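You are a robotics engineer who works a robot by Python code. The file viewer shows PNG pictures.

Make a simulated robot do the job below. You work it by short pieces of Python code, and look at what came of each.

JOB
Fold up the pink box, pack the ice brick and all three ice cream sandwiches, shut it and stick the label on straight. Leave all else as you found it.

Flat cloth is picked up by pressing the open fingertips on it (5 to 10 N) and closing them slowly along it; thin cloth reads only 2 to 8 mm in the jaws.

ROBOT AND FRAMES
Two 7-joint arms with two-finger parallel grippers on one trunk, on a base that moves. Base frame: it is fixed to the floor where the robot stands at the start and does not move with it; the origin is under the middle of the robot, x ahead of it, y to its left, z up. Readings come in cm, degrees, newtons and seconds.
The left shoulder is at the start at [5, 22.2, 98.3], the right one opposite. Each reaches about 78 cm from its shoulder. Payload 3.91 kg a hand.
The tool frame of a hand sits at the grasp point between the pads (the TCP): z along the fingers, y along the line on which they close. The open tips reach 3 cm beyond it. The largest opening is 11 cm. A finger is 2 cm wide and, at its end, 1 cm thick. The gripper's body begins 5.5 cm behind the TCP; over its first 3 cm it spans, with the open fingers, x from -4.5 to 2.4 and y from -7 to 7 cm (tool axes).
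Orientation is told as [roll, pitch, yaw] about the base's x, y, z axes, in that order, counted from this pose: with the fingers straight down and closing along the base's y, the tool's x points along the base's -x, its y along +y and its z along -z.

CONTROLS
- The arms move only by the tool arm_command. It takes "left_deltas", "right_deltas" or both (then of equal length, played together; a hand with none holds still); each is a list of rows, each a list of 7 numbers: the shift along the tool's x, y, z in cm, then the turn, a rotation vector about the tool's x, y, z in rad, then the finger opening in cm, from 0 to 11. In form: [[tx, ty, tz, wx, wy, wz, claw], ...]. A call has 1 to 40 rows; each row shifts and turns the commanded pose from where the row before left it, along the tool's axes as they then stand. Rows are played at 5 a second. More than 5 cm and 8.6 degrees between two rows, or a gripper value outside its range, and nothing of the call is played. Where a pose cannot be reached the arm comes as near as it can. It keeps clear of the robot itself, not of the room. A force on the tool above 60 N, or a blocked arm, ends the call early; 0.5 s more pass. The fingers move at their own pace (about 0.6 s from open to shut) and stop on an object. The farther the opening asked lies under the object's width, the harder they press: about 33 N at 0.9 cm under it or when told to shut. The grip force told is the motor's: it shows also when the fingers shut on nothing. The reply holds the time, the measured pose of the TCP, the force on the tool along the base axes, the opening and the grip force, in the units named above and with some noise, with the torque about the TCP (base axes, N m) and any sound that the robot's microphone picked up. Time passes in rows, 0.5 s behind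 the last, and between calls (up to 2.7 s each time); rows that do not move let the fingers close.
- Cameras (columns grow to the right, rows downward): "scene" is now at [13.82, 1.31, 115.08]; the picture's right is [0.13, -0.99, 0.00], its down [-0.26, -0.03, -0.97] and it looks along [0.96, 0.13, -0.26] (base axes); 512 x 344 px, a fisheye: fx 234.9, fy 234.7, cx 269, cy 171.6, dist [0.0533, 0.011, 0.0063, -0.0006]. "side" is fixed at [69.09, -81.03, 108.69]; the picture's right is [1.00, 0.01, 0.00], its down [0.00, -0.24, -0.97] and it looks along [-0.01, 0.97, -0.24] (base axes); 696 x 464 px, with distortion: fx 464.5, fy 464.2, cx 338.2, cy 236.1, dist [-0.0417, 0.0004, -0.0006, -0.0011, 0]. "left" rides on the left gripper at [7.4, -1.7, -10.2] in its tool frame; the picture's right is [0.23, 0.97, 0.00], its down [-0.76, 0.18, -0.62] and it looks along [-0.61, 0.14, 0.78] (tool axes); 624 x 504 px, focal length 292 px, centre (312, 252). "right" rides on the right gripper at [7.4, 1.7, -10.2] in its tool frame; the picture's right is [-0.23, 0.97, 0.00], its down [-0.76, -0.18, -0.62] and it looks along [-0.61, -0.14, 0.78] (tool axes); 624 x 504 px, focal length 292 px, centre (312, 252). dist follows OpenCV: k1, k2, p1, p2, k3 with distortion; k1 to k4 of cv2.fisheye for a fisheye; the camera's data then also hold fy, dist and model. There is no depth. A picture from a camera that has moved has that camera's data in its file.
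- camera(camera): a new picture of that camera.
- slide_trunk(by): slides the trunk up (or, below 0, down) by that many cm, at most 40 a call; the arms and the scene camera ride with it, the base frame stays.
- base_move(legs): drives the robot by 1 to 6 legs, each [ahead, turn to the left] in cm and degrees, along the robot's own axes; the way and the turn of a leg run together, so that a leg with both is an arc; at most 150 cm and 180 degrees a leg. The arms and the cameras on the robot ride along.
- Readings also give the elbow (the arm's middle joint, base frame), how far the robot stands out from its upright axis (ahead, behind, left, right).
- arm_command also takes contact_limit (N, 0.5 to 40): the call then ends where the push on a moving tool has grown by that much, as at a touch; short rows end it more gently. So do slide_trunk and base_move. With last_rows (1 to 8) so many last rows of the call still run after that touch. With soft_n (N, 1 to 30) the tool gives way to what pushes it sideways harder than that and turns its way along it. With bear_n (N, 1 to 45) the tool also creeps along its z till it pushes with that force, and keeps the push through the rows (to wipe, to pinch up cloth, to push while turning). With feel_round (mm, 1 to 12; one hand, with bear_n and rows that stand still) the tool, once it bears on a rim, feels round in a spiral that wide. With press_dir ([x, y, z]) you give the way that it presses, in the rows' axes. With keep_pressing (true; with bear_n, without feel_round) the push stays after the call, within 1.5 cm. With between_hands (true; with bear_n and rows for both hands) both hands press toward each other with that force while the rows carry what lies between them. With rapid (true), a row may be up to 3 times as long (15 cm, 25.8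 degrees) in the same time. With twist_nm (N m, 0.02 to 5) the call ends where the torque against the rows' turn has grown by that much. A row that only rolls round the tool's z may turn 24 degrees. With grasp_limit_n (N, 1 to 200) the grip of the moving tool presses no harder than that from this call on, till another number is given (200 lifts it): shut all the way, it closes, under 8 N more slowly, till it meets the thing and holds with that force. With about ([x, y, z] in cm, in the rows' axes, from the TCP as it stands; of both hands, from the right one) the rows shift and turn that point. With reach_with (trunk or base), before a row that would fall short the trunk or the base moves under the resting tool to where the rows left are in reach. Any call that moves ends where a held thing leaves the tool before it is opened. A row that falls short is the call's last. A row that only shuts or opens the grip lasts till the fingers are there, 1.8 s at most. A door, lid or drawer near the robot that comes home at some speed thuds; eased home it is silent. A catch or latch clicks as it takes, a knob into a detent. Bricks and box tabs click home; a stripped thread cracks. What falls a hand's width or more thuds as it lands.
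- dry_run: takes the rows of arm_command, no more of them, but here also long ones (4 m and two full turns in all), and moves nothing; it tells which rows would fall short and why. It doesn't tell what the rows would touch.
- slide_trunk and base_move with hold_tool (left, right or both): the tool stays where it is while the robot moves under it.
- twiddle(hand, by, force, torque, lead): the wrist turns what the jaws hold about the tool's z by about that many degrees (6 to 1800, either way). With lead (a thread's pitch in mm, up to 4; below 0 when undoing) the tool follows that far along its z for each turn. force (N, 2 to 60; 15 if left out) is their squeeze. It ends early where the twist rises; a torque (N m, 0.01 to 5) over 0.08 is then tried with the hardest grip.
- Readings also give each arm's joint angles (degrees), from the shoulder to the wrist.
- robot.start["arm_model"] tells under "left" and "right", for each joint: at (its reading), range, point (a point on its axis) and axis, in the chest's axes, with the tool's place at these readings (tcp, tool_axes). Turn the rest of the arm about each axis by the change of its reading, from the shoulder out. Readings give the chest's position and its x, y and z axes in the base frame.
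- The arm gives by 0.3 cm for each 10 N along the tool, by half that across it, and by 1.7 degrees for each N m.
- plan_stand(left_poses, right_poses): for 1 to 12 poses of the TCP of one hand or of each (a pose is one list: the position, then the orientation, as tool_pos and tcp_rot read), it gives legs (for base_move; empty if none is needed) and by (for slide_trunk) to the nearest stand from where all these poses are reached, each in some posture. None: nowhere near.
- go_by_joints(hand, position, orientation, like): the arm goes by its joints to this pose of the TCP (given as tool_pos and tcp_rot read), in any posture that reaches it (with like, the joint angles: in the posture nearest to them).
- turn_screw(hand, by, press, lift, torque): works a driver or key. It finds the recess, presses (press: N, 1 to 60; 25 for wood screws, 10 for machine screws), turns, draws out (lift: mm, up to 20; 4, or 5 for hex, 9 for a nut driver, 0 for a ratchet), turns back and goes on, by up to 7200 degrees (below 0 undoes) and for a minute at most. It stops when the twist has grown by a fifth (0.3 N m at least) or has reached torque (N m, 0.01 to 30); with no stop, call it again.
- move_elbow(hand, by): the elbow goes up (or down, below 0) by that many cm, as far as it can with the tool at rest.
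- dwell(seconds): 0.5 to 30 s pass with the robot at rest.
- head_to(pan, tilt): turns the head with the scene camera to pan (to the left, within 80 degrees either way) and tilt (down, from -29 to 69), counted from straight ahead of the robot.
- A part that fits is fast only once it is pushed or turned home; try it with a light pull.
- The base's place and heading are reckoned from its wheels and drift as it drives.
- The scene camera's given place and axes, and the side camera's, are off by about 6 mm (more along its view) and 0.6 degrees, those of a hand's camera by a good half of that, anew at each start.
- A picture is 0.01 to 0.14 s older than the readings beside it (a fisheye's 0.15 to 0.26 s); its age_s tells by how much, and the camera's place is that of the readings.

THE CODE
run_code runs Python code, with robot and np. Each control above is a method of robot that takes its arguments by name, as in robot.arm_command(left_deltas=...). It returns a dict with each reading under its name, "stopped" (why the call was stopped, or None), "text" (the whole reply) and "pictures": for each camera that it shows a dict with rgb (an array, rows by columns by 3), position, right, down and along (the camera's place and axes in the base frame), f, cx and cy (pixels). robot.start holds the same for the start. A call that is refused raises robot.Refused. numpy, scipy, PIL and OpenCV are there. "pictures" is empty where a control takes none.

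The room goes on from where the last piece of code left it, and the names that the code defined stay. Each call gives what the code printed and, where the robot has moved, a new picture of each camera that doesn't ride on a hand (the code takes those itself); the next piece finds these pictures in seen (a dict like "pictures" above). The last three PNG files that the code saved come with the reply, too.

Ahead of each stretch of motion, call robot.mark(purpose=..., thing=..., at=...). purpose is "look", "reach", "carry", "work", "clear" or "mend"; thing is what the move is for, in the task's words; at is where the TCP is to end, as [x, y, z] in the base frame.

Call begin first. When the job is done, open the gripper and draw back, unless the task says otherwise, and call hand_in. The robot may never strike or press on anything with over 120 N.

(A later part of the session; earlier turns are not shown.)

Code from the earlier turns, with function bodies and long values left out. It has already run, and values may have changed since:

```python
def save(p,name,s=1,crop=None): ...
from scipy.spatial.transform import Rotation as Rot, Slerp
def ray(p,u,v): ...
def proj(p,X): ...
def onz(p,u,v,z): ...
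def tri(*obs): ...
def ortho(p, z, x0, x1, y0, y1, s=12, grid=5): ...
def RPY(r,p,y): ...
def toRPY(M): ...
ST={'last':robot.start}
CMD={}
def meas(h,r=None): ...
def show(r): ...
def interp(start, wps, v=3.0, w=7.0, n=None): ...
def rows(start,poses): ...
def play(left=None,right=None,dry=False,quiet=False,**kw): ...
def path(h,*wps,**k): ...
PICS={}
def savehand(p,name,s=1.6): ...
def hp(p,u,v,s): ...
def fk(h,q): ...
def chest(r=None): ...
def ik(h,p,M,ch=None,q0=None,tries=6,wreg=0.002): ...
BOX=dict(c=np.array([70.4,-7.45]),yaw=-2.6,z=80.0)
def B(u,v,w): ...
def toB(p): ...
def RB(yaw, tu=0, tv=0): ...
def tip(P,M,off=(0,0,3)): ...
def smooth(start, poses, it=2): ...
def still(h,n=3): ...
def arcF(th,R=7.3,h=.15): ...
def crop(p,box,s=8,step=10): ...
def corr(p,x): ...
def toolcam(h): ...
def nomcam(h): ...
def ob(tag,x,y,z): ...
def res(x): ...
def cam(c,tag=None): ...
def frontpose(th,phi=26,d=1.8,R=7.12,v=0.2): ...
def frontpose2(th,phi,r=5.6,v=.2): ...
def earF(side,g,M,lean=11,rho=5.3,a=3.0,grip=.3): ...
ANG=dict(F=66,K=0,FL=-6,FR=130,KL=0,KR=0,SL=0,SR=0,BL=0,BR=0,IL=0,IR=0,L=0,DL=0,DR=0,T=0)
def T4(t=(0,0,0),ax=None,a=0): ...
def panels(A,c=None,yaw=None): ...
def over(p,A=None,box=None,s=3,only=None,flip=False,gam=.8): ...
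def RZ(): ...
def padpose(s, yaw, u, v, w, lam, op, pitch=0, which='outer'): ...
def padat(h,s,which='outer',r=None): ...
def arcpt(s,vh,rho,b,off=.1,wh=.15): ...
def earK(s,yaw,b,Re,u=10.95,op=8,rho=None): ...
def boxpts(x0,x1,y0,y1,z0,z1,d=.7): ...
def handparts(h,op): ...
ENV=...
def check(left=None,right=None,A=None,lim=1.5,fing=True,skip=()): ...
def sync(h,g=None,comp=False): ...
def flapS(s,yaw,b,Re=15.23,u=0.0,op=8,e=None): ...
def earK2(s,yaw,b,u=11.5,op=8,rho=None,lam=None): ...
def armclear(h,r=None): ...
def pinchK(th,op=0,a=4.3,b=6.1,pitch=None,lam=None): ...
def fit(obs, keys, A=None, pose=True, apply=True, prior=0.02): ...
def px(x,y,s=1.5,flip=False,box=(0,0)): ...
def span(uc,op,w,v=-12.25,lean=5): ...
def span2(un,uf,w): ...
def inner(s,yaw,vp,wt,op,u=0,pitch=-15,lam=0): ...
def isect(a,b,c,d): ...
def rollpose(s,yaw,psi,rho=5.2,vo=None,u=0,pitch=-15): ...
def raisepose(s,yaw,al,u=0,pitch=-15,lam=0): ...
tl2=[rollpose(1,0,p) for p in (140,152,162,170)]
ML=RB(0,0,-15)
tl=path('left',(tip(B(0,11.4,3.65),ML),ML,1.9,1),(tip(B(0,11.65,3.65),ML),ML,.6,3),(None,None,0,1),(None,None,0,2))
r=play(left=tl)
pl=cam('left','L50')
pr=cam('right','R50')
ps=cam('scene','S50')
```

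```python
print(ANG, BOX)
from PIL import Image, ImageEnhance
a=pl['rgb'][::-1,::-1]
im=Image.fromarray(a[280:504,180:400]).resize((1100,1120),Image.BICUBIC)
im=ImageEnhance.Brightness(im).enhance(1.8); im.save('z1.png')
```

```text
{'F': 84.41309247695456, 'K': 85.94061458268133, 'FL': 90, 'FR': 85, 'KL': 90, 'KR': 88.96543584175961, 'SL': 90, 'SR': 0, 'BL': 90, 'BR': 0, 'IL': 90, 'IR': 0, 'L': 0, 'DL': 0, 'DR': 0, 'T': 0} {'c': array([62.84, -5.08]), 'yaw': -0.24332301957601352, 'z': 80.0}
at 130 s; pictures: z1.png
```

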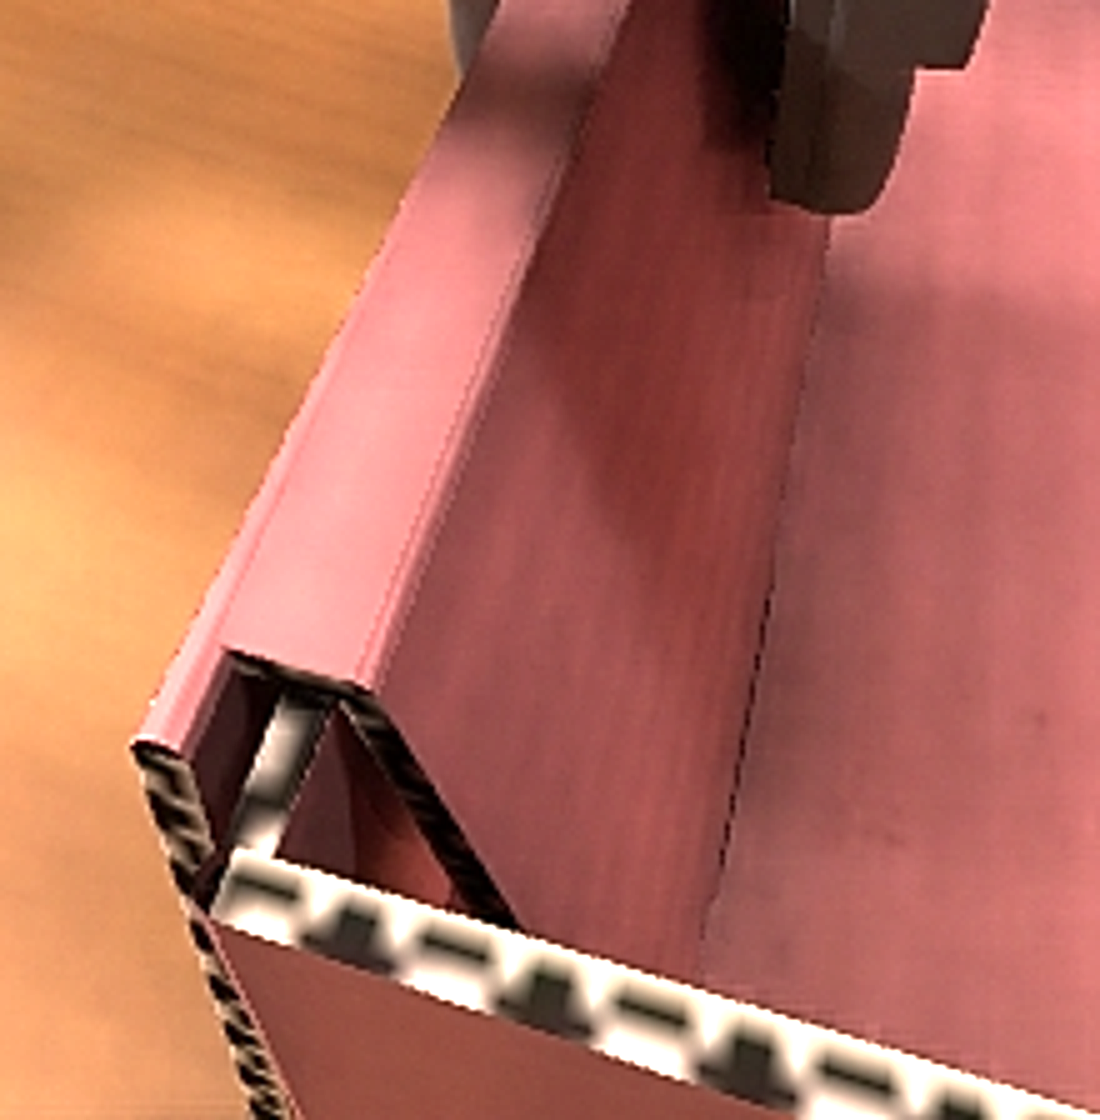

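```python
def zp(x,y): return px(x,y,5,True,(180,280))
P=panels(ANG)
for k in('SL','BL','IL'): print(k,[toB(q).round(2) for q in P[k]])
for q in[(828,230),(770,600),(705,940)]:
    print('bottom',toB(onz(pl,*zp(*q),80.27)).round(2))
for q in [(160,745),(232,660),(365,697),(565,0),(440,400)]:
    print('top',toB(onz(pl,*zp(*q),87.7)).round(2))
def hp(x,y): return px(x,y,2,True)
for q in [(765,538),(1240,638)]:
    print('back crease',toB(onz(pl,*hp(*q),80.27)).round(2))
for q in [(425,727),(523,706),(667,672),(755,654),(363,728),(803,630),(362,1000),(955,1000)]:
    print('R',toB(onz(pr,*hp(*q),80.27)).round(2))
print(padat('left',1,'inner'),padat('left',1,'outer'))
save(over(pl,flip=True,s=2,only=['SL','BL','IL','floor','F','FL','slot11','slot1-1']),'o1.png',1)
```

```text
SL [array([ 8.  , 12.22,  0.15]), array([ 8.  , 12.22,  7.55]), array([-8.  , 12.22,  7.55]), array([-8.  , 12.22,  0.15])]
BL [array([ 7.65, 12.22,  7.55]), array([ 7.65, 11.6 ,  7.55]), array([-7.65, 11.6 ,  7.55]), array([-7.65, 12.22,  7.55])]
IL [array([ 7.65, 11.6 ,  7.55]), array([ 7.35, 11.6 ,  0.35]), array([-7.35, 11.6 ,  0.35]), array([-7.65, 11.6 ,  7.55])]
bottom [1.53 9.66 0.27]
bottom [-2.98  9.56  0.27]
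bottom [-5.78  9.6   0.27]
top [-8.02 12.14  7.7 ]
top [-7.65 12.01  7.7 ]
top [-7.64 11.43  7.7 ]
top [-3.39 11.84  7.7 ]
top [-6.29 11.61  7.7 ]
back crease [7.7  7.72 0.27]
back crease [ 7.86 -8.45  0.27]
R [  5.98 -11.75   0.27]
R [  2.72 -11.71   0.27]
R [ -2.38 -11.77   0.27]
R [ -5.65 -11.7    0.27]
R [  7.98 -12.17   0.27]
R [ -7.71 -12.18   0.27]
R [ 7.9  -5.05  0.27]
R [-7.62 -1.42  0.27]
[-0.01 10.47  3.75] [-0.01 12.24  3.71]
at 130 s; pictures: o1.png
```

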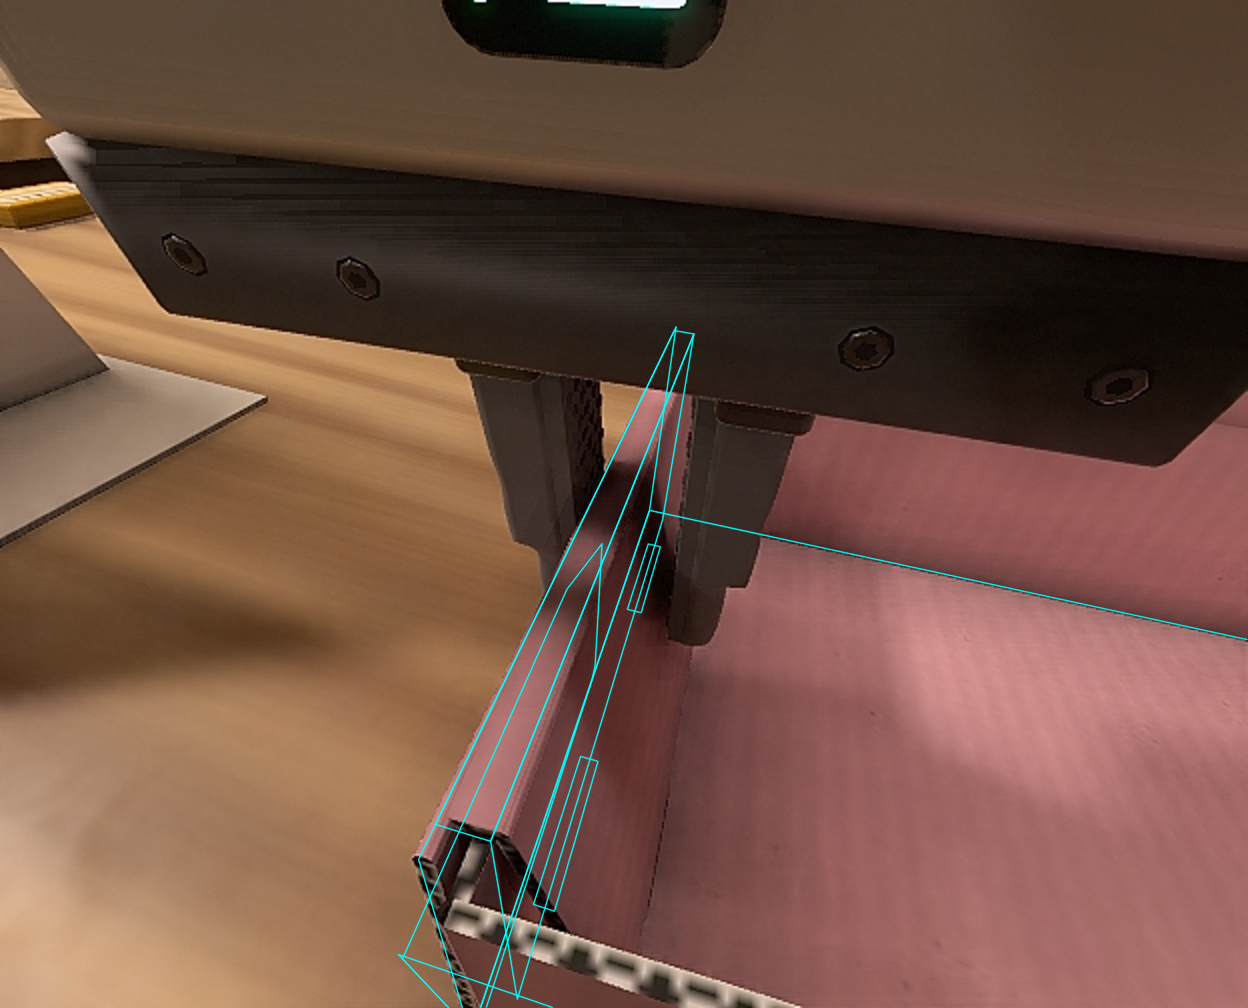

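```python
ANG['IL']=76
def op_(vo,w,op,s=1,yaw=0,u=0,pitch=-15): return padpose(s,yaw,u,s*vo,w,0,op,pitch,'outer')
t1=path('left',op_(12.55,3.7,3.0)+(2,),op_(12.55,0.85,3.3)+(4,))
check(left=t1,skip=('SL','BL','IL'))
check(left=t1[-1:],fing=False)
robot.mark(purpose='work',thing='pink box: press the left inner wall out into its slots',at=op_(12.3,.85,.9)[0].round(1).tolist())
r=play(left=t1,contact_limit=15)
print(padat('left',1,'inner'),padat('left',1,'outer'))
pl=cam('left','L51'); savehand(pl,'l51.png',2)
```

```text
near: {'left fing-FL': (0.1, 0), 'left fing-KL': (0.1, 0), 'right fing-FR': (0.2, 0), 'right fing-KR': (0.1, 5), 'left body-FL': (1.4, 5)}
near: {'left body-FL': (1.4, 0), 'left body-SL': (0.9, 0), 'left body-BL': (0.9, 0), 'left body-IL': (0.9, 0)}
t=132.5 stop=None
 L pos [62.12, 5.78, 83.85] rot [0.0, -14.7, -0.1] F [0.5, -0.5, 0.5] w 3.28 gf 0.0
 R pos [61.84, -17.47, 90.11] rot [-1.1, 5.1, -90.3] F [-1.9, -0.4, 11.6] w 7.75 gf 0.1
  >left joints allow a turn about the tool's z of: [100.0, -310.0]
  >stops so far: 1, the hardest at 72 N
[0.   9.22 0.95] [-0.01 12.5   0.95]
at 133 s; pictures: scene, side, l51.png
```

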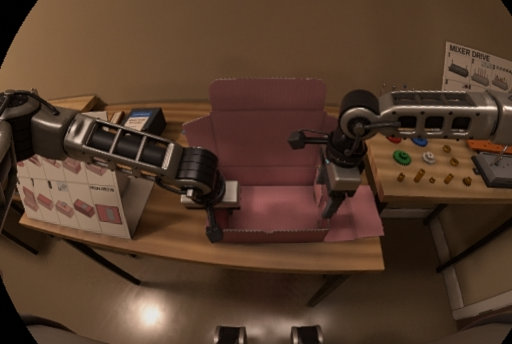

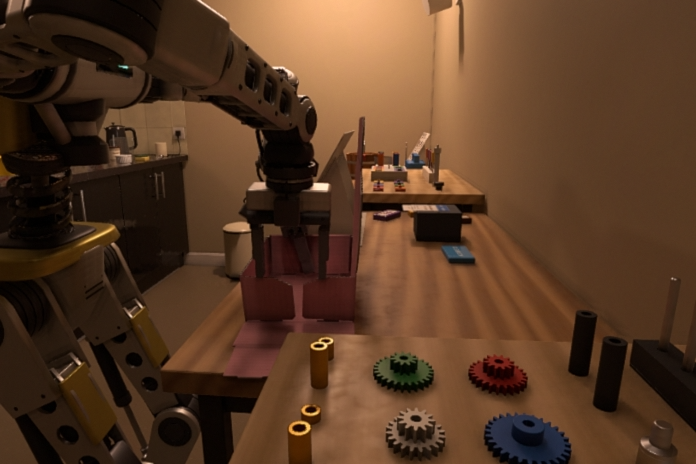

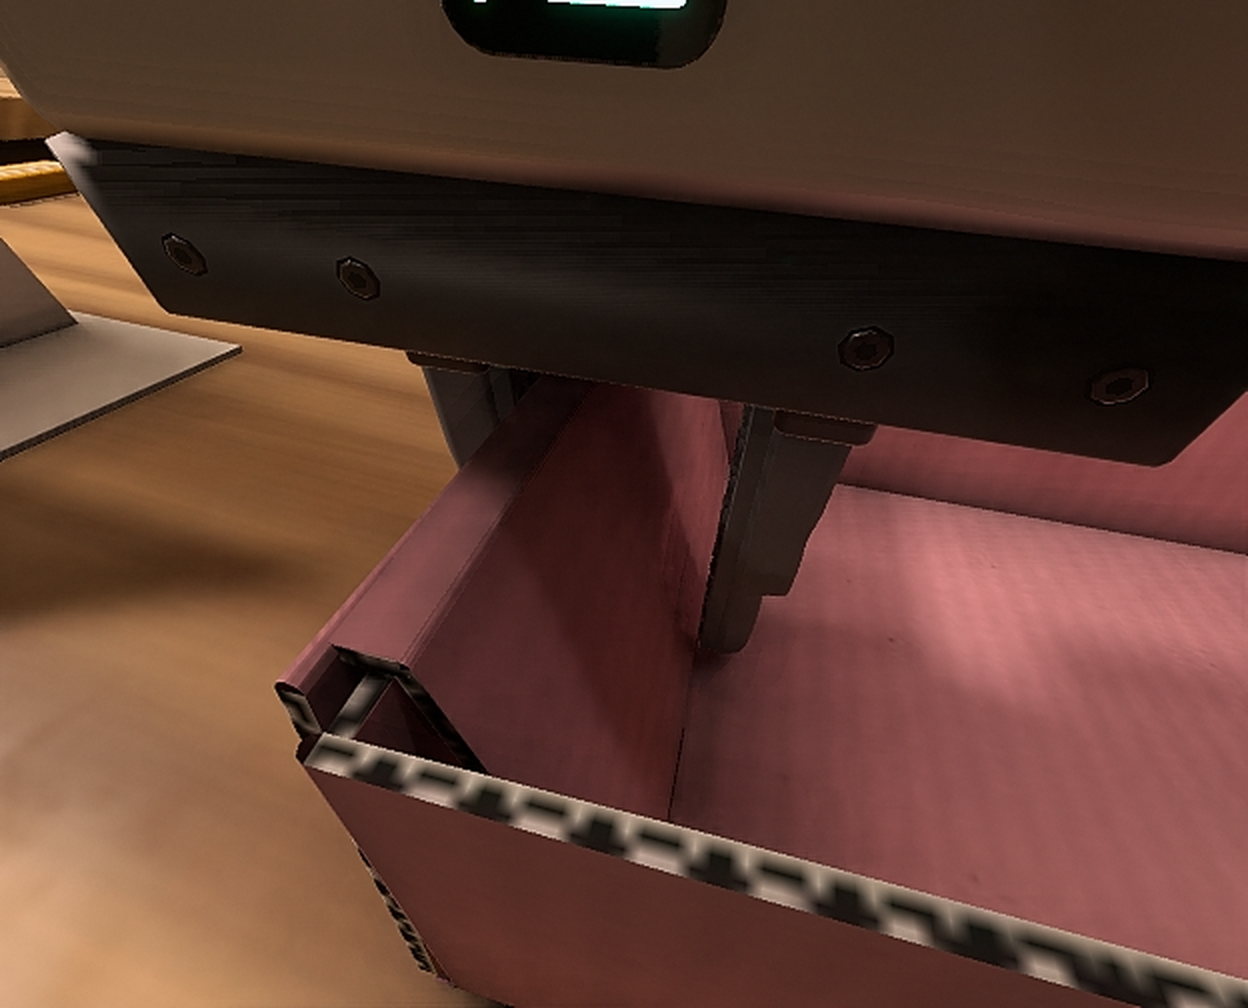

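```python
t1=path('left',op_(12.33,0.75,2.8)+(1,),op_(12.25,0.75,0.9)+(6,))
t1+=[(t1[-1][0],t1[-1][1],0.3)]*2
r=play(left=t1)
print(padat('left',1,'inner'),padat('left',1,'outer'), r['left_moment'])
pl=cam('left','L52'); savehand(pl,'l52.png',2)
```

```text
t=134.8 stop=None
 L pos [62.14, 6.54, 83.88] rot [0.0, -15.2, -0.3] F [-0.5, -0.5, 6.0] w 0.91 gf 20.0
 R pos [61.85, -17.47, 90.14] rot [-0.9, 5.2, -90.4] F [0.5, 0.2, 11.9] w 7.75 gf 0.1
  >left joints allow a turn about the tool's z of: [100.0, -310.0]
  >stops so far: 1, the hardest at 72 N
[ 0.04 11.16  0.98] [ 0.04 12.07  0.98] [0.05, -0.18, -0.02]
at 135 s; pictures: scene, side, l52.png
```

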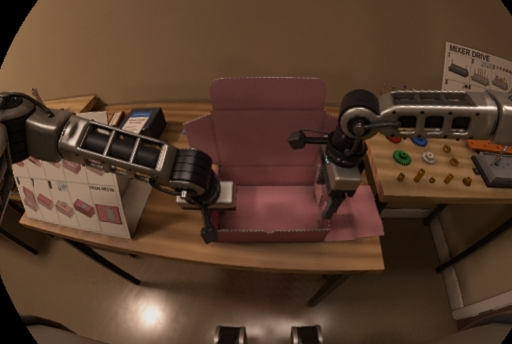

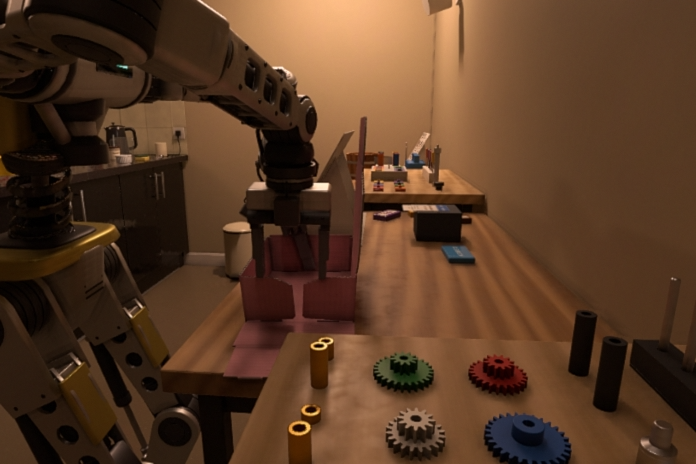

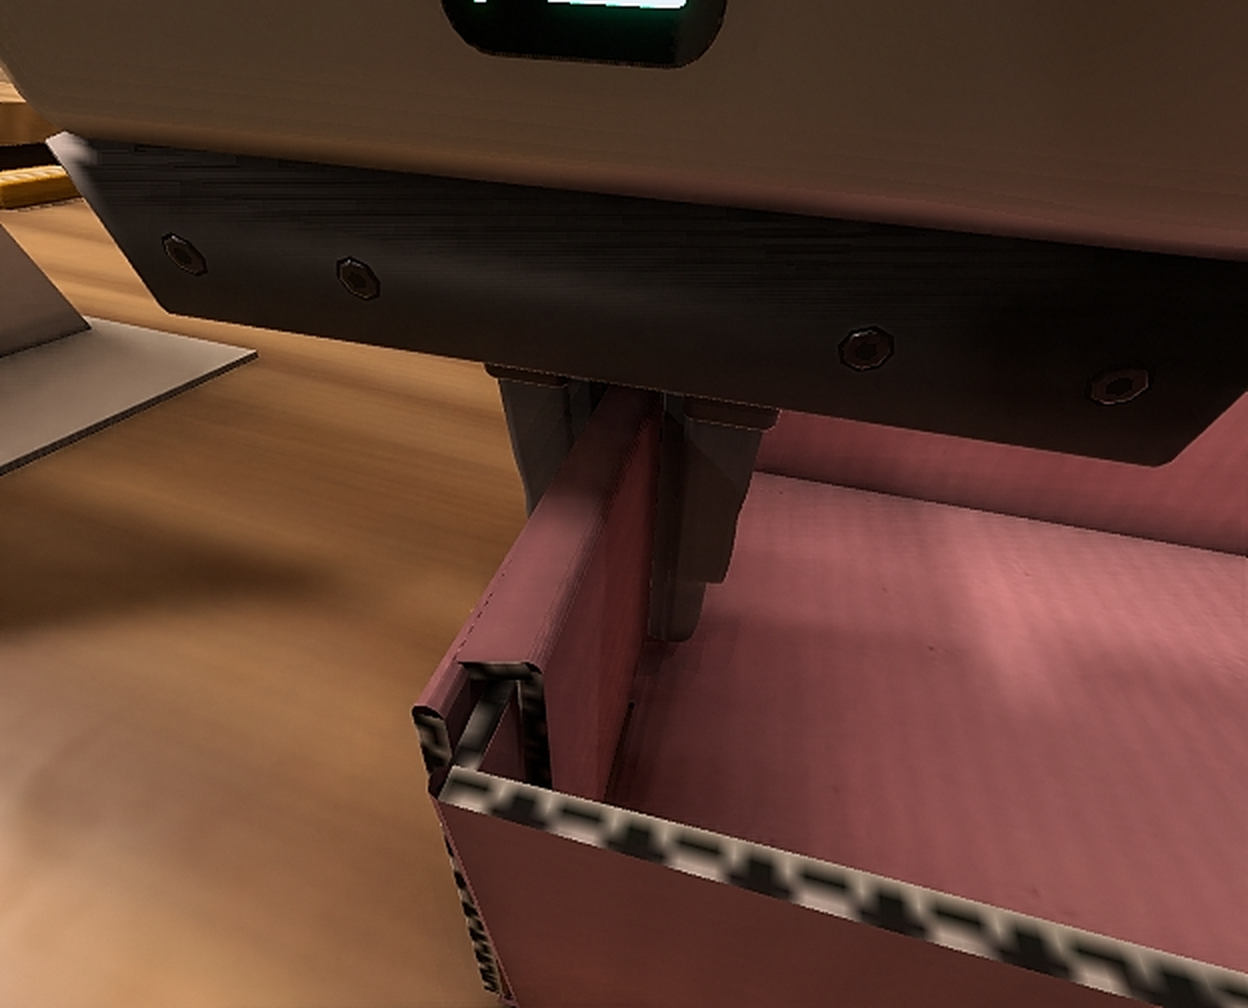

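```python
robot.mark(purpose='work',thing='pink box: press the left wall down so its tabs click',at=op_(12.2,.55,.9)[0].round(1).tolist())
p,M,g=CMD['left']
t1=path('left',(p+[0,-.05,-.3],M,0.55,1),(p+[0,-.05,-1.1],M,0.55,4))
r=play(left=t1,contact_limit=30)
print(padat('left',1,'inner'),padat('left',1,'outer'), r['left_moment'])
pl=cam('left','L53'); savehand(pl,'l53.png',2)
```

```text
t=136.1 stop=None
 L pos [62.08, 6.71, 83.5] rot [0.0, -15.1, -0.3] F [-3.0, 4.2, 21.7] w 0.96 gf 15.2
 R pos [61.85, -17.48, 90.14] rot [-1.1, 5.1, -90.5] F [0.9, -0.4, 11.0] w 7.75 gf 0.0
  >left joints allow a turn about the tool's z of: [100.0, -310.0]
  >heard: click, click
  >stops so far: 1, the hardest at 72 N
[-0.03 11.3   0.6 ] [-0.03 12.26  0.6 ] [0.08, 0.03, -0.01]
at 136 s; pictures: scene, side, l53.png
```

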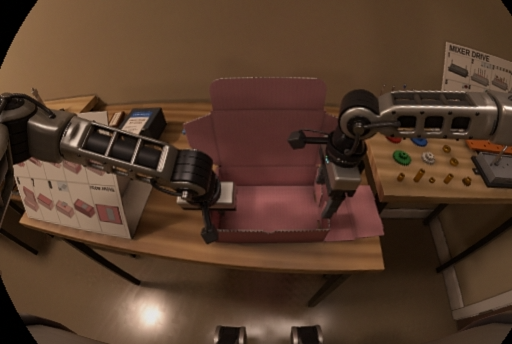

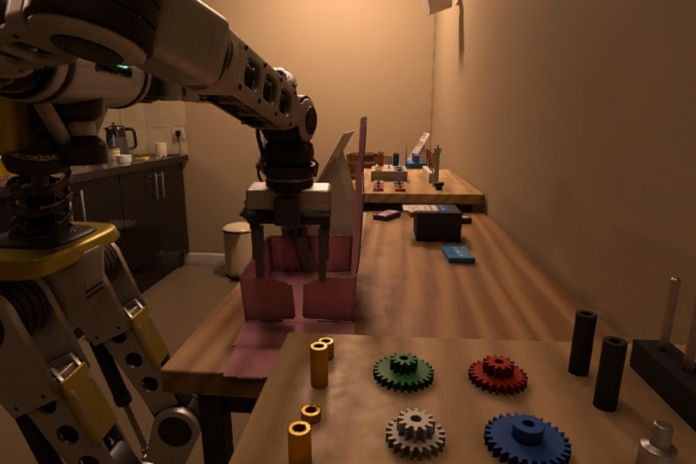

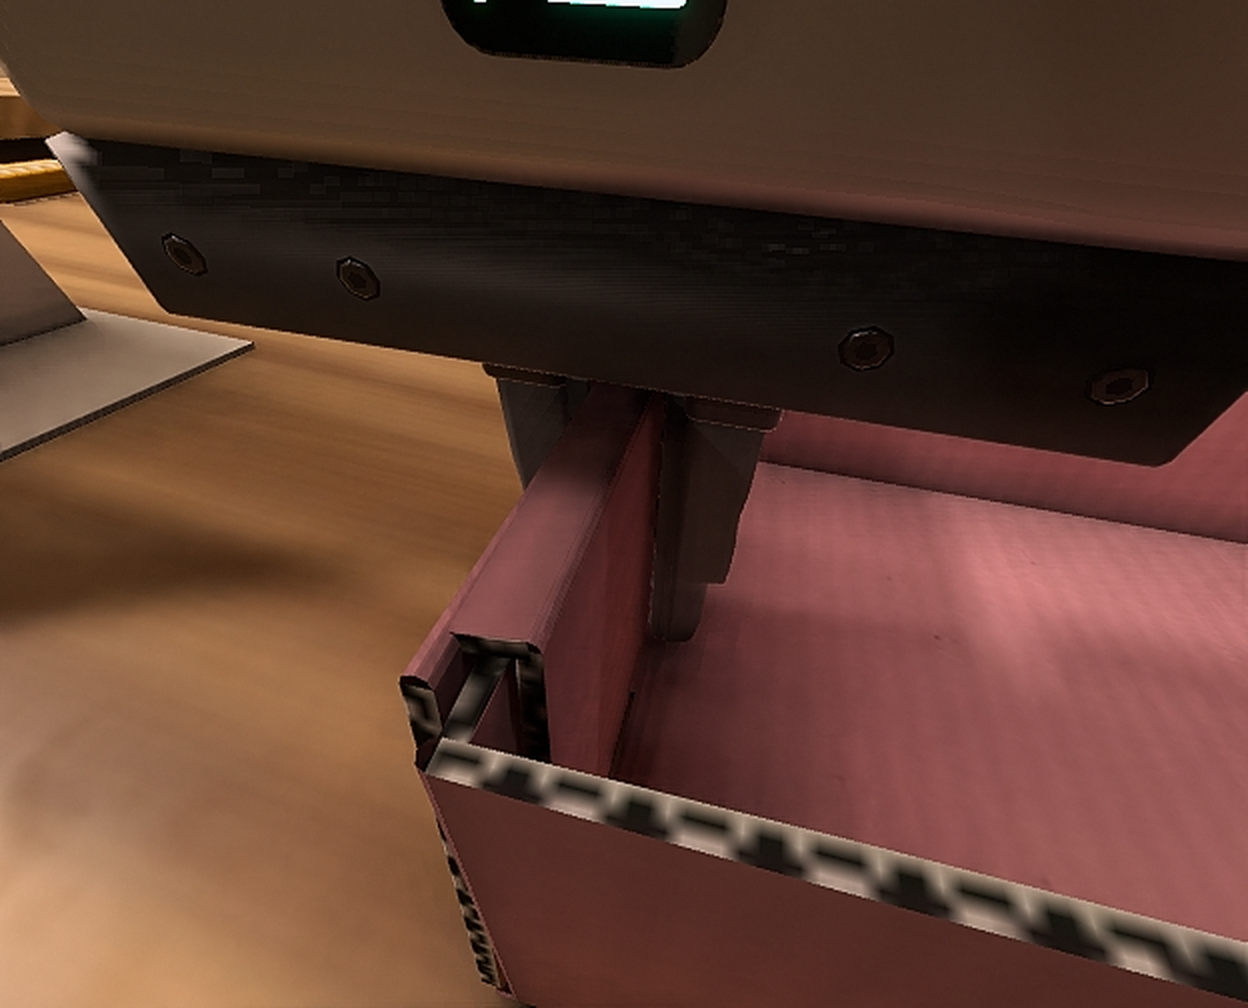

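```python
ims=[]
for k in('L52','L53'):
    a=PICS[k]['rgb'][::-1,::-1]
    im=Image.fromarray(a[290:420,190:340]).resize((900,780),Image.BICUBIC)
    ims.append(np.array(ImageEnhance.Brightness(im).enhance(2.2)))
Image.fromarray(np.hstack(ims)).save('z1.png')
def onu(p,uv,u):
    o,d=ray(p,*uv);o=toB(o);d=RZ().T@d;return o+d*(u-o[0])/d[0]
def onv(p,uv,v):
    o,d=ray(p,*uv);o=toB(o);d=RZ().T@d;return o+d*(v-o[1])/d[1]
print(onu(PICS['L52'],hp(460,660),-7.65),onu(PICS['L52'],hp(535,664),-7.65),onu(PICS['L52'],hp(428,708),-8))
print(onu(PICS['L53'],hp(451,633),-7.65),onu(PICS['L53'],hp(535,644),-7.65),onu(PICS['L53'],hp(414,677),-8))
```

```text
[-7.65 12.03  7.64] [-7.65 11.43  7.81] [-8.   12.13  7.49]
[-7.65 12.07  7.61] [-7.65 11.44  7.7 ] [-8.   12.18  7.53]
at 136 s; pictures: z1.png
```

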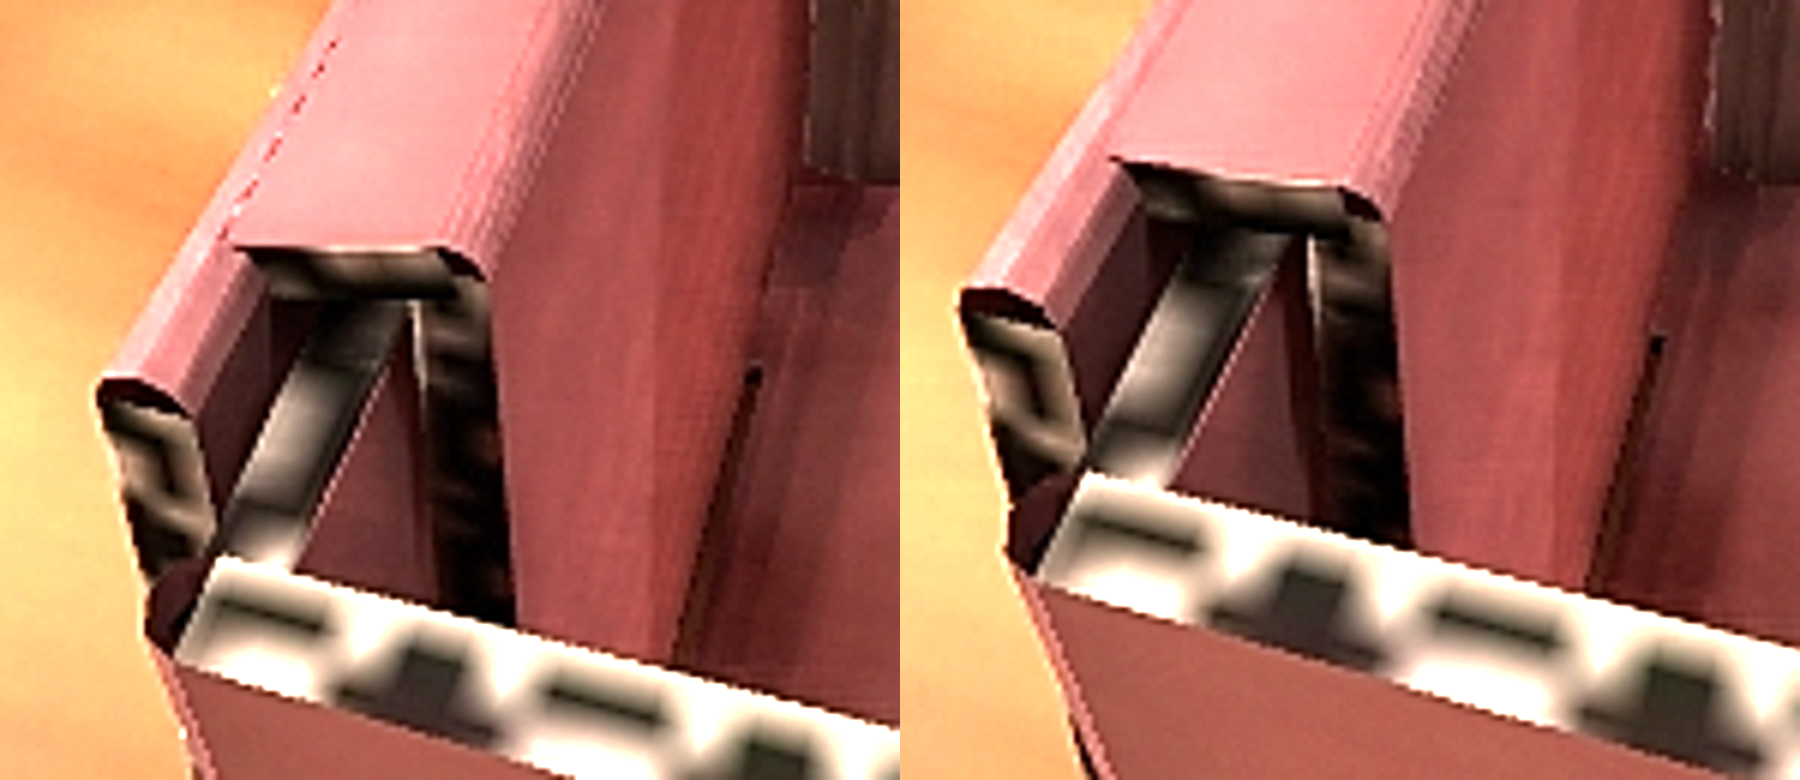

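```python
print({k:(v.min(0).round(1),v.max(0).round(1)) for k,v in ENV.items()})
BOX['c']=np.array([62.9,-5.2]); ANG.update(SL=90,BL=85,IL=95)
def liftpose(al,lam,u,d=1.1,s=-1,yaw=0,pitch=-15,R=15.3,dv=0,dw=0):
    t=np.radians(al);l=np.radians(lam)
    E=np.array([12.22+R*np.cos(t),.15+R*np.sin(t)])
    K=E-d*np.array([np.sin(l),np.cos(l)])+np.array([np.cos(l),-np.sin(l)])
    return inner(s,yaw,K[0]+dv,K[1]+dw,.5,u,pitch,lam)
pre=liftpose(0,32,-5.2,dv=1.6,dw=2.6)
print(pre[0],toRPY(pre[1]), liftpose(0,32,-5.2)[0])
```

```text
{'card': (array([55., 27., 80.]), array([ 76. ,  69.3, 106.6])), 'neighbour': (array([ 63.3, -60. ,  82. ]), array([108. , -33.5,  94. ])), 'printer': (array([87.5, 31. , 80. ]), array([101. ,  43.5,  87.6]))}
[ 56.94 -36.36  83.62] [ 32.   -15.    -0.24] [ 56.95 -34.76  81.02]
at 136 s; pictures: none, as the robot has not moved
```

```python
def blend(start,wps,n,rot=(0,1),grip=(0,1),it=3):
    # smooth path through waypoint positions; rotation and grip blended over given fractions
    P=np.array([start[0]]+[w for w in wps[:-1]]+[wps[-1][0]],float)
    L=np.r_[0,np.cumsum(np.linalg.norm(np.diff(P,axis=0),axis=1))]
    s=np.linspace(0,1,n+1); e=.5*s+.5*(s*s*(3-2*s))
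    Q=np.array([np.interp(e*L[-1],L,P[:,k]) for k in range(3)]).T
    for _ in range(it): Q[1:-1]=.25*Q[:-2]+.5*Q[1:-1]+.25*Q[2:]
    M0,M1=start[1],wps[-1][1];rv=Rot.from_matrix(M0.T@M1).as_rotvec()
    out=[]
    for i in range(1,n+1):
        a=np.clip((s[i]-rot[0])/(rot[1]-rot[0]),0,1);b=np.clip((s[i]-grip[0])/(grip[1]-grip[0]),0,1)
        out.append((Q[i],M0@Rot.from_rotvec(rv*a).as_matrix(),start[2]+(wps[-1][2]-start[2])*b))
    return out
p,M,g=CMD['right']
up=path('right',(p+[0,0,2.8],M,g,2))
tr=up+blend(up[-1],[np.array([59.5,-22,94.]),np.array([56.8,-30,92.]),pre],14,grip=(0,.7))
check(right=tr)
check(right=[liftpose(0,32,-5.2)],fing=False)
_=play(right=tr+path('right',liftpose(0,32,-5.2)+(1,)),dry=True)
```

```text
near: {'left fing-FL': (0.1, 15), 'left fing-KL': (0.2, 15), 'left fing-SL': (0.1, 15), 'left fing-BL': (0.0, 0), 'left fing-IL': (0.0, 0), 'left body-FL': (0.3, 15), 'left body-SL': (0.4, 15), 'left body-BL': (0.2, 15), 'left body-IL': (0.3, 15), 'right fing-FR': (1.0, 0), 'right fing-KR': (0.9, 0)}
near: {'left body-FL': (0.3, 0), 'left body-SL': (0.4, 0), 'left body-BL': (0.2, 0), 'left body-IL': (0.3, 0), 'right body-table': (1.3, 0)}
right hand would fall short: row 16 (row 16: joint 7 at its end (1 is at the shoulder); short by 0.8 cm and 5.0 degrees; another posture of the arm reaches the last pose; with reach_with the robot looks for a place from which the rows are in reach)
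at 136 s; pictures: scene, side
```

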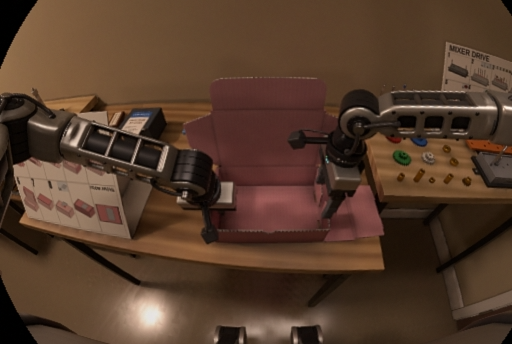

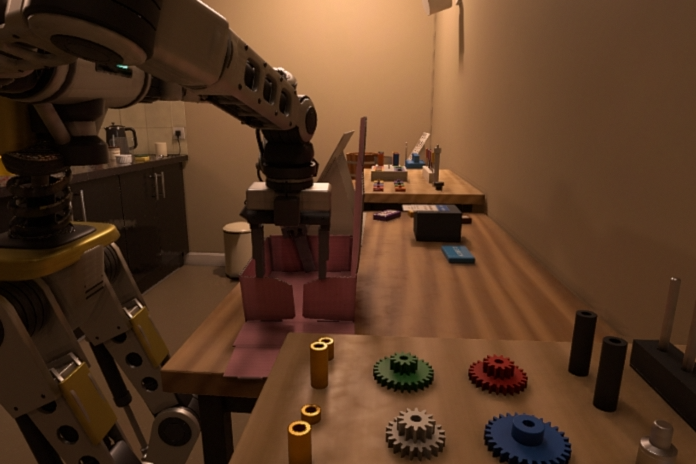

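```python
for yaw,lam,pitch in[(0,25,-15),(-8,30,-15),(-12,32,-15),(0,30,-5),(0,30,-25),(-15,30,-10)]:
    pre=liftpose(0,lam,-5.2,dv=1.6,dw=2.6,yaw=yaw,pitch=pitch)
    tr=up+blend(up[-1],[np.array([59.5,-22,94.]),np.array([56.8,-30,92.]),pre],14,grip=(0,.7))
    t2=tr+interp(tr[-1],[liftpose(0,lam,-5.2,yaw=yaw,pitch=pitch)])
    t2+=[liftpose(al,np.interp(al,[0,40],[lam,0]),np.interp(al,[30,85],[-5.2,0]),yaw=np.interp(al,[0,40],[yaw,0]),pitch=np.interp(al,[0,40],[pitch,-15])) for al in range(8,91,8)]
    print(yaw,lam,pitch,end=': ');_=play(right=t2,dry=True)
```

```text
0 25 -15: every row is in reach
-8 30 -15: every row is in reach
-12 32 -15: every row is in reach
0 30 -5: every row is in reach
0 30 -25: right hand would fall short: row 17 (row 17: joint 7 at its end (1 is at the shoulder); short by 0.9 cm and 2.0 degrees; another posture of the arm reaches the last pose; with reach_with the robot looks for a place from which the rows are in reach)
-15 30 -10: every row is in reach
at 136 s; pictures: scene, side
```

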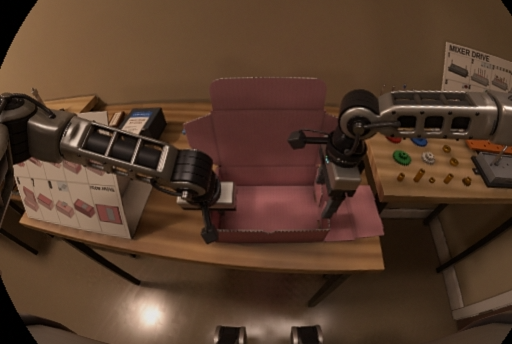

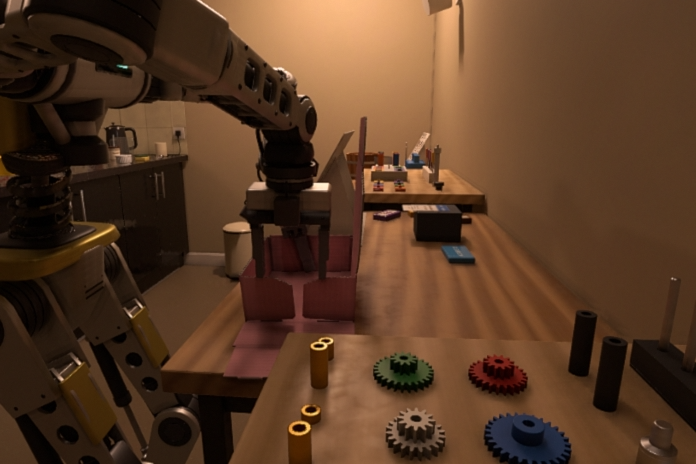

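```python
pre=liftpose(0,30,-5.2,dv=1.5,dw=2.4,yaw=-8)
tr=up+blend(up[-1],[np.array([59.5,-22,94.]),np.array([56.8,-30,92.]),pre],14,grip=(0,.7))
check(right=tr,fing=False)
robot.mark(purpose='reach',thing='pink box: right side flap',at=liftpose(0,30,-5.2,yaw=-8)[0].round(1).tolist())
p,M,g=CMD['left']
r=play(right=tr,left=[(p,M,0.)])
pr=cam('right','R54'); savehand(pr,'r54.png',2)
pl=cam('left','L54'); savehand(pl,'l54.png',1.5)
```

```text
near: {'left body-FL': (0.3, 15), 'left body-SL': (0.4, 15), 'left body-BL': (0.2, 15), 'left body-IL': (0.3, 15)}
t=140.0 stop=None
 L pos [62.08, 6.7, 83.5] rot [0.1, -15.1, -0.3] F [-2.7, 2.9, 21.8] w 0.90 gf 32.7
 R pos [57.17, -36.18, 83.42] rot [31.8, -10.9, -7.1] F [-0.7, -1.2, -0.4] w 2.73 gf 0.0
  >left joints allow a turn about the tool's z of: [100.0, -310.0]
  >right joints allow a turn about the tool's z of: [340.0, 0.0]
  >stops so far: 1, the hardest at 72 N
at 141 s; pictures: scene, side, r54.png, l54.png
```

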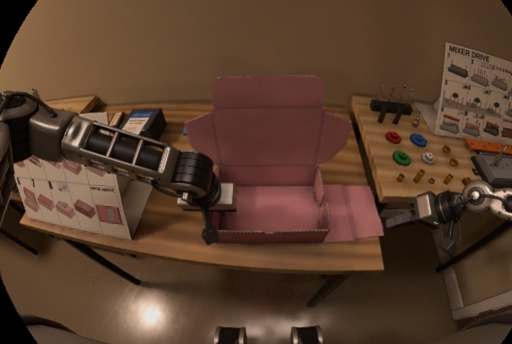

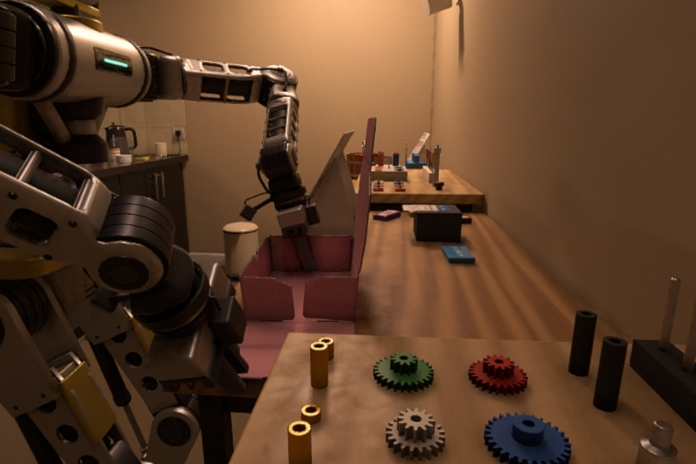

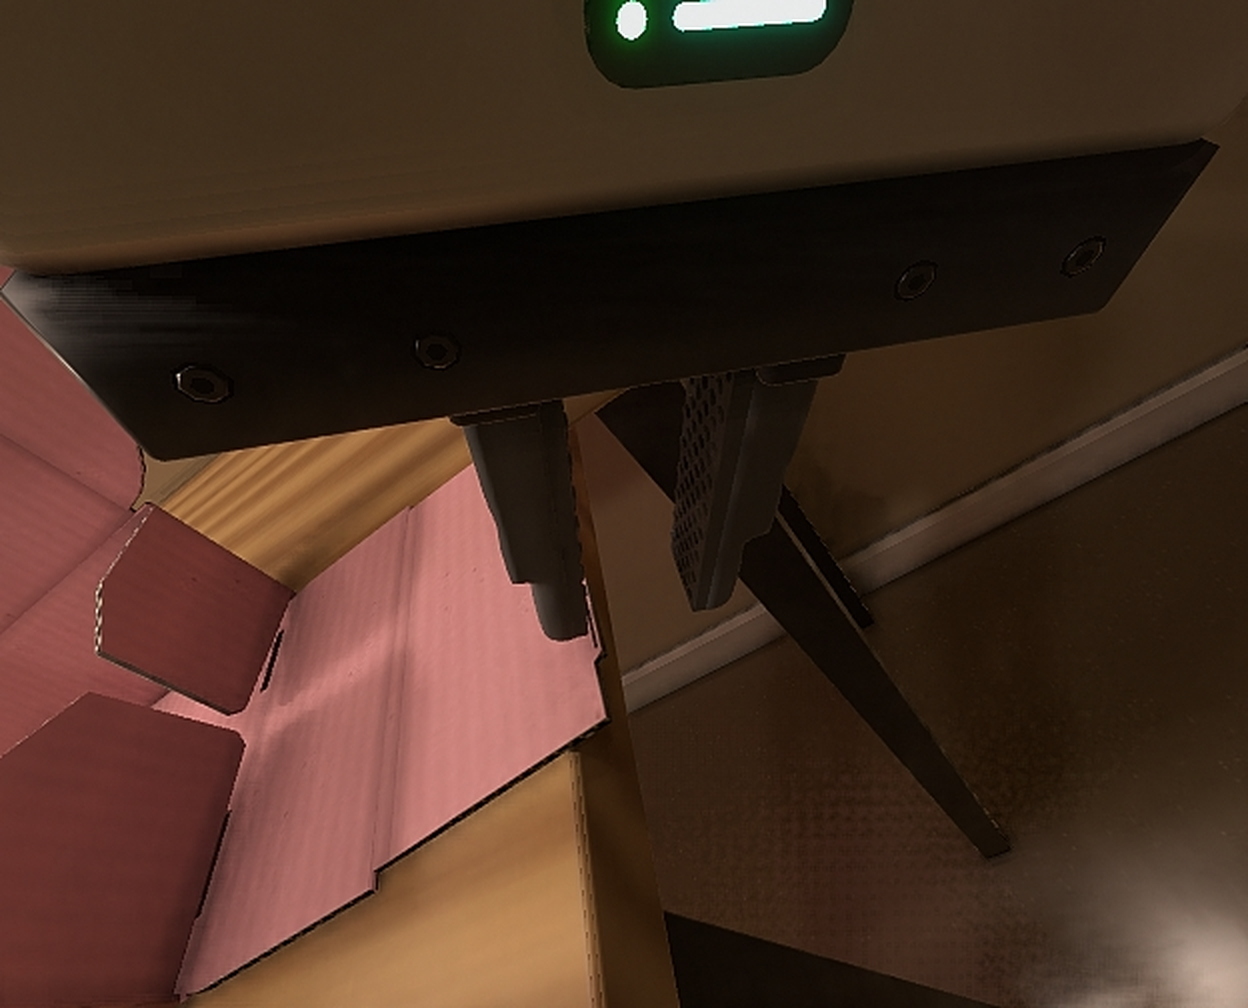

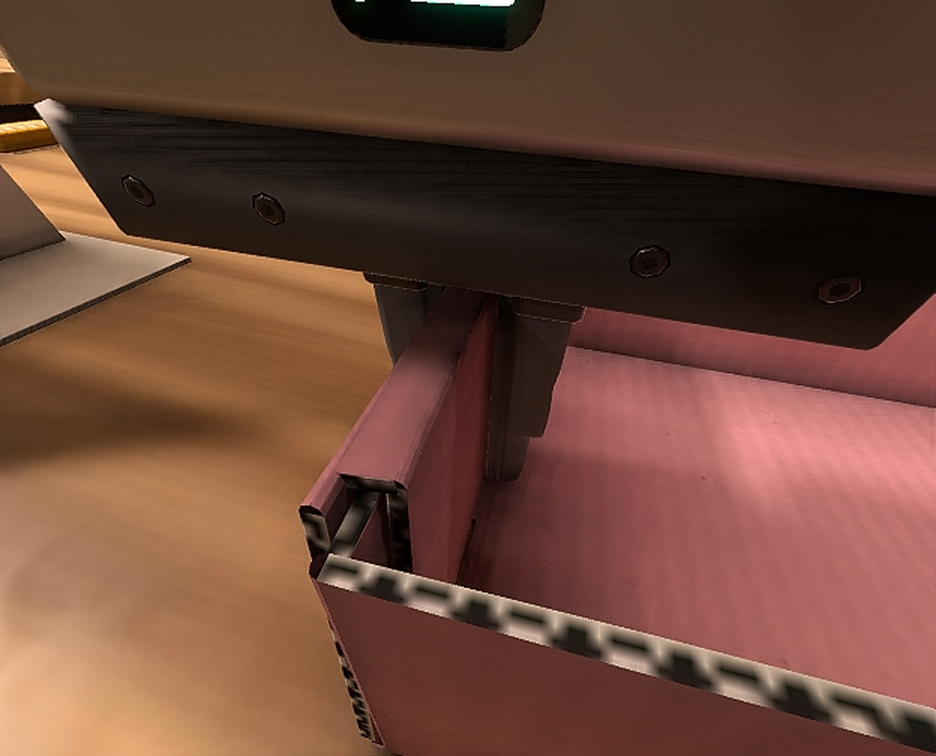

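```python
r=robot.camera(camera='right'); print(r['text']); print(CMD['right'][0],toRPY(CMD['right'][1]),CMD['right'][2],[round(t[2],2) for t in tr])
for n,q,z in[('flap corner',(607,717),80.27),('tab corner',(603,652),80.27),('tab base',(595,660),80.27),('table edge',(573,760),80),('table edge',(592,1000),80),('table edge2',(580,760),79.8),('bridge',(376,872),80.27),('hinge',(178,992),80.27),('hinge back',(292,597),80.27)]:
    print(n,toB(onz(pr,*hp(*q),z)).round(2))
```

```text
taken
[ 56.89 -36.23  83.48] [ 31.58 -10.9   -7.29] 0.5 [7.85, 7.85, np.float64(7.1), np.float64(6.35), np.float64(5.6), np.float64(4.85), np.float64(4.1), np.float64(3.35), np.float64(2.6), np.float64(1.85), np.float64(1.1), np.float64(0.5), np.float64(0.5), np.float64(0.5), np.float64(0.5), np.float64(0.5)]
flap corner [ -7.26 -27.58   0.27]
tab corner [ -5.5  -27.88   0.27]
tab base [ -5.58 -27.6    0.27]
table edge [ -7.62 -26.27   0.  ]
table edge [-12.12 -25.85   0.  ]
table edge2 [ -7.58 -26.34  -0.2 ]
bridge [ -7.66 -19.89   0.27]
hinge [ -7.7  -11.84   0.27]
hinge back [  8.41 -11.47   0.27]
at 141 s; pictures: none, as the robot has not moved
```

```python
pr=cam('right','R55'); savehand(pr,'r55.png',1.5)
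print({k:v for k,v in r.items() if k not in('pictures','text')})
print(ST['last']['text'])
save(over(pr,flip=True,s=2),'o1.png',1)
```

```text
{'stopped': None, 'taken': ''}
t: 140.0
left_tool_pos: [62.08, 6.7, 83.5]
left_tcp_rot: [0.1, -15.1, -0.3]
left_force: [-2.7, 2.9, 21.8]
left_moment: [0.06, 0.2, 0.02]
left_gripper_width: 0.9
left_grasp_force: 32.7
left_joint angles: [89.0, 31.3, -122.8, 113.4, -122.8, 60.5, -84.7]
left_elbow: [54.11, 31.24, 116.45]
right_tool_pos: [57.17, -36.18, 83.42]
right_tcp_rot: [31.8, -10.9, -7.1]
right_force: [-0.7, -1.2, -0.4]
right_moment: [0.0, 0.02, -0.02]
right_gripper_width: 2.73
right_grasp_force: 0.0
right_joint angles: [80.1, 83.4, -118.4, 110.4, -70.7, 31.4, -170.9]
right_elbow: [32.38, -56.4, 115.97]
left joints allow a turn about the tool's z of: [100.0, -310.0]
right joints allow a turn about the tool's z of: [340.0, 0.0]
trunk travel left (down, up): [-42.1, 6.1]
robot x, y, heading: [22.43, -5.12, -0.2]
stands out: [42.3, 29.3, 43.2, 57.7]
chest position: [22.41, -4.91, 118.05]
chest axes: [[1.0, -0.006, 0.0015], [0.006, 1.0, 0.0001], [-0.0015, -0.0001, 1.0]]
head pan, tilt: [0.0, 50.0]
stops so far: 1, the hardest at 72 N
at 141 s; pictures: r55.png, o1.png
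```

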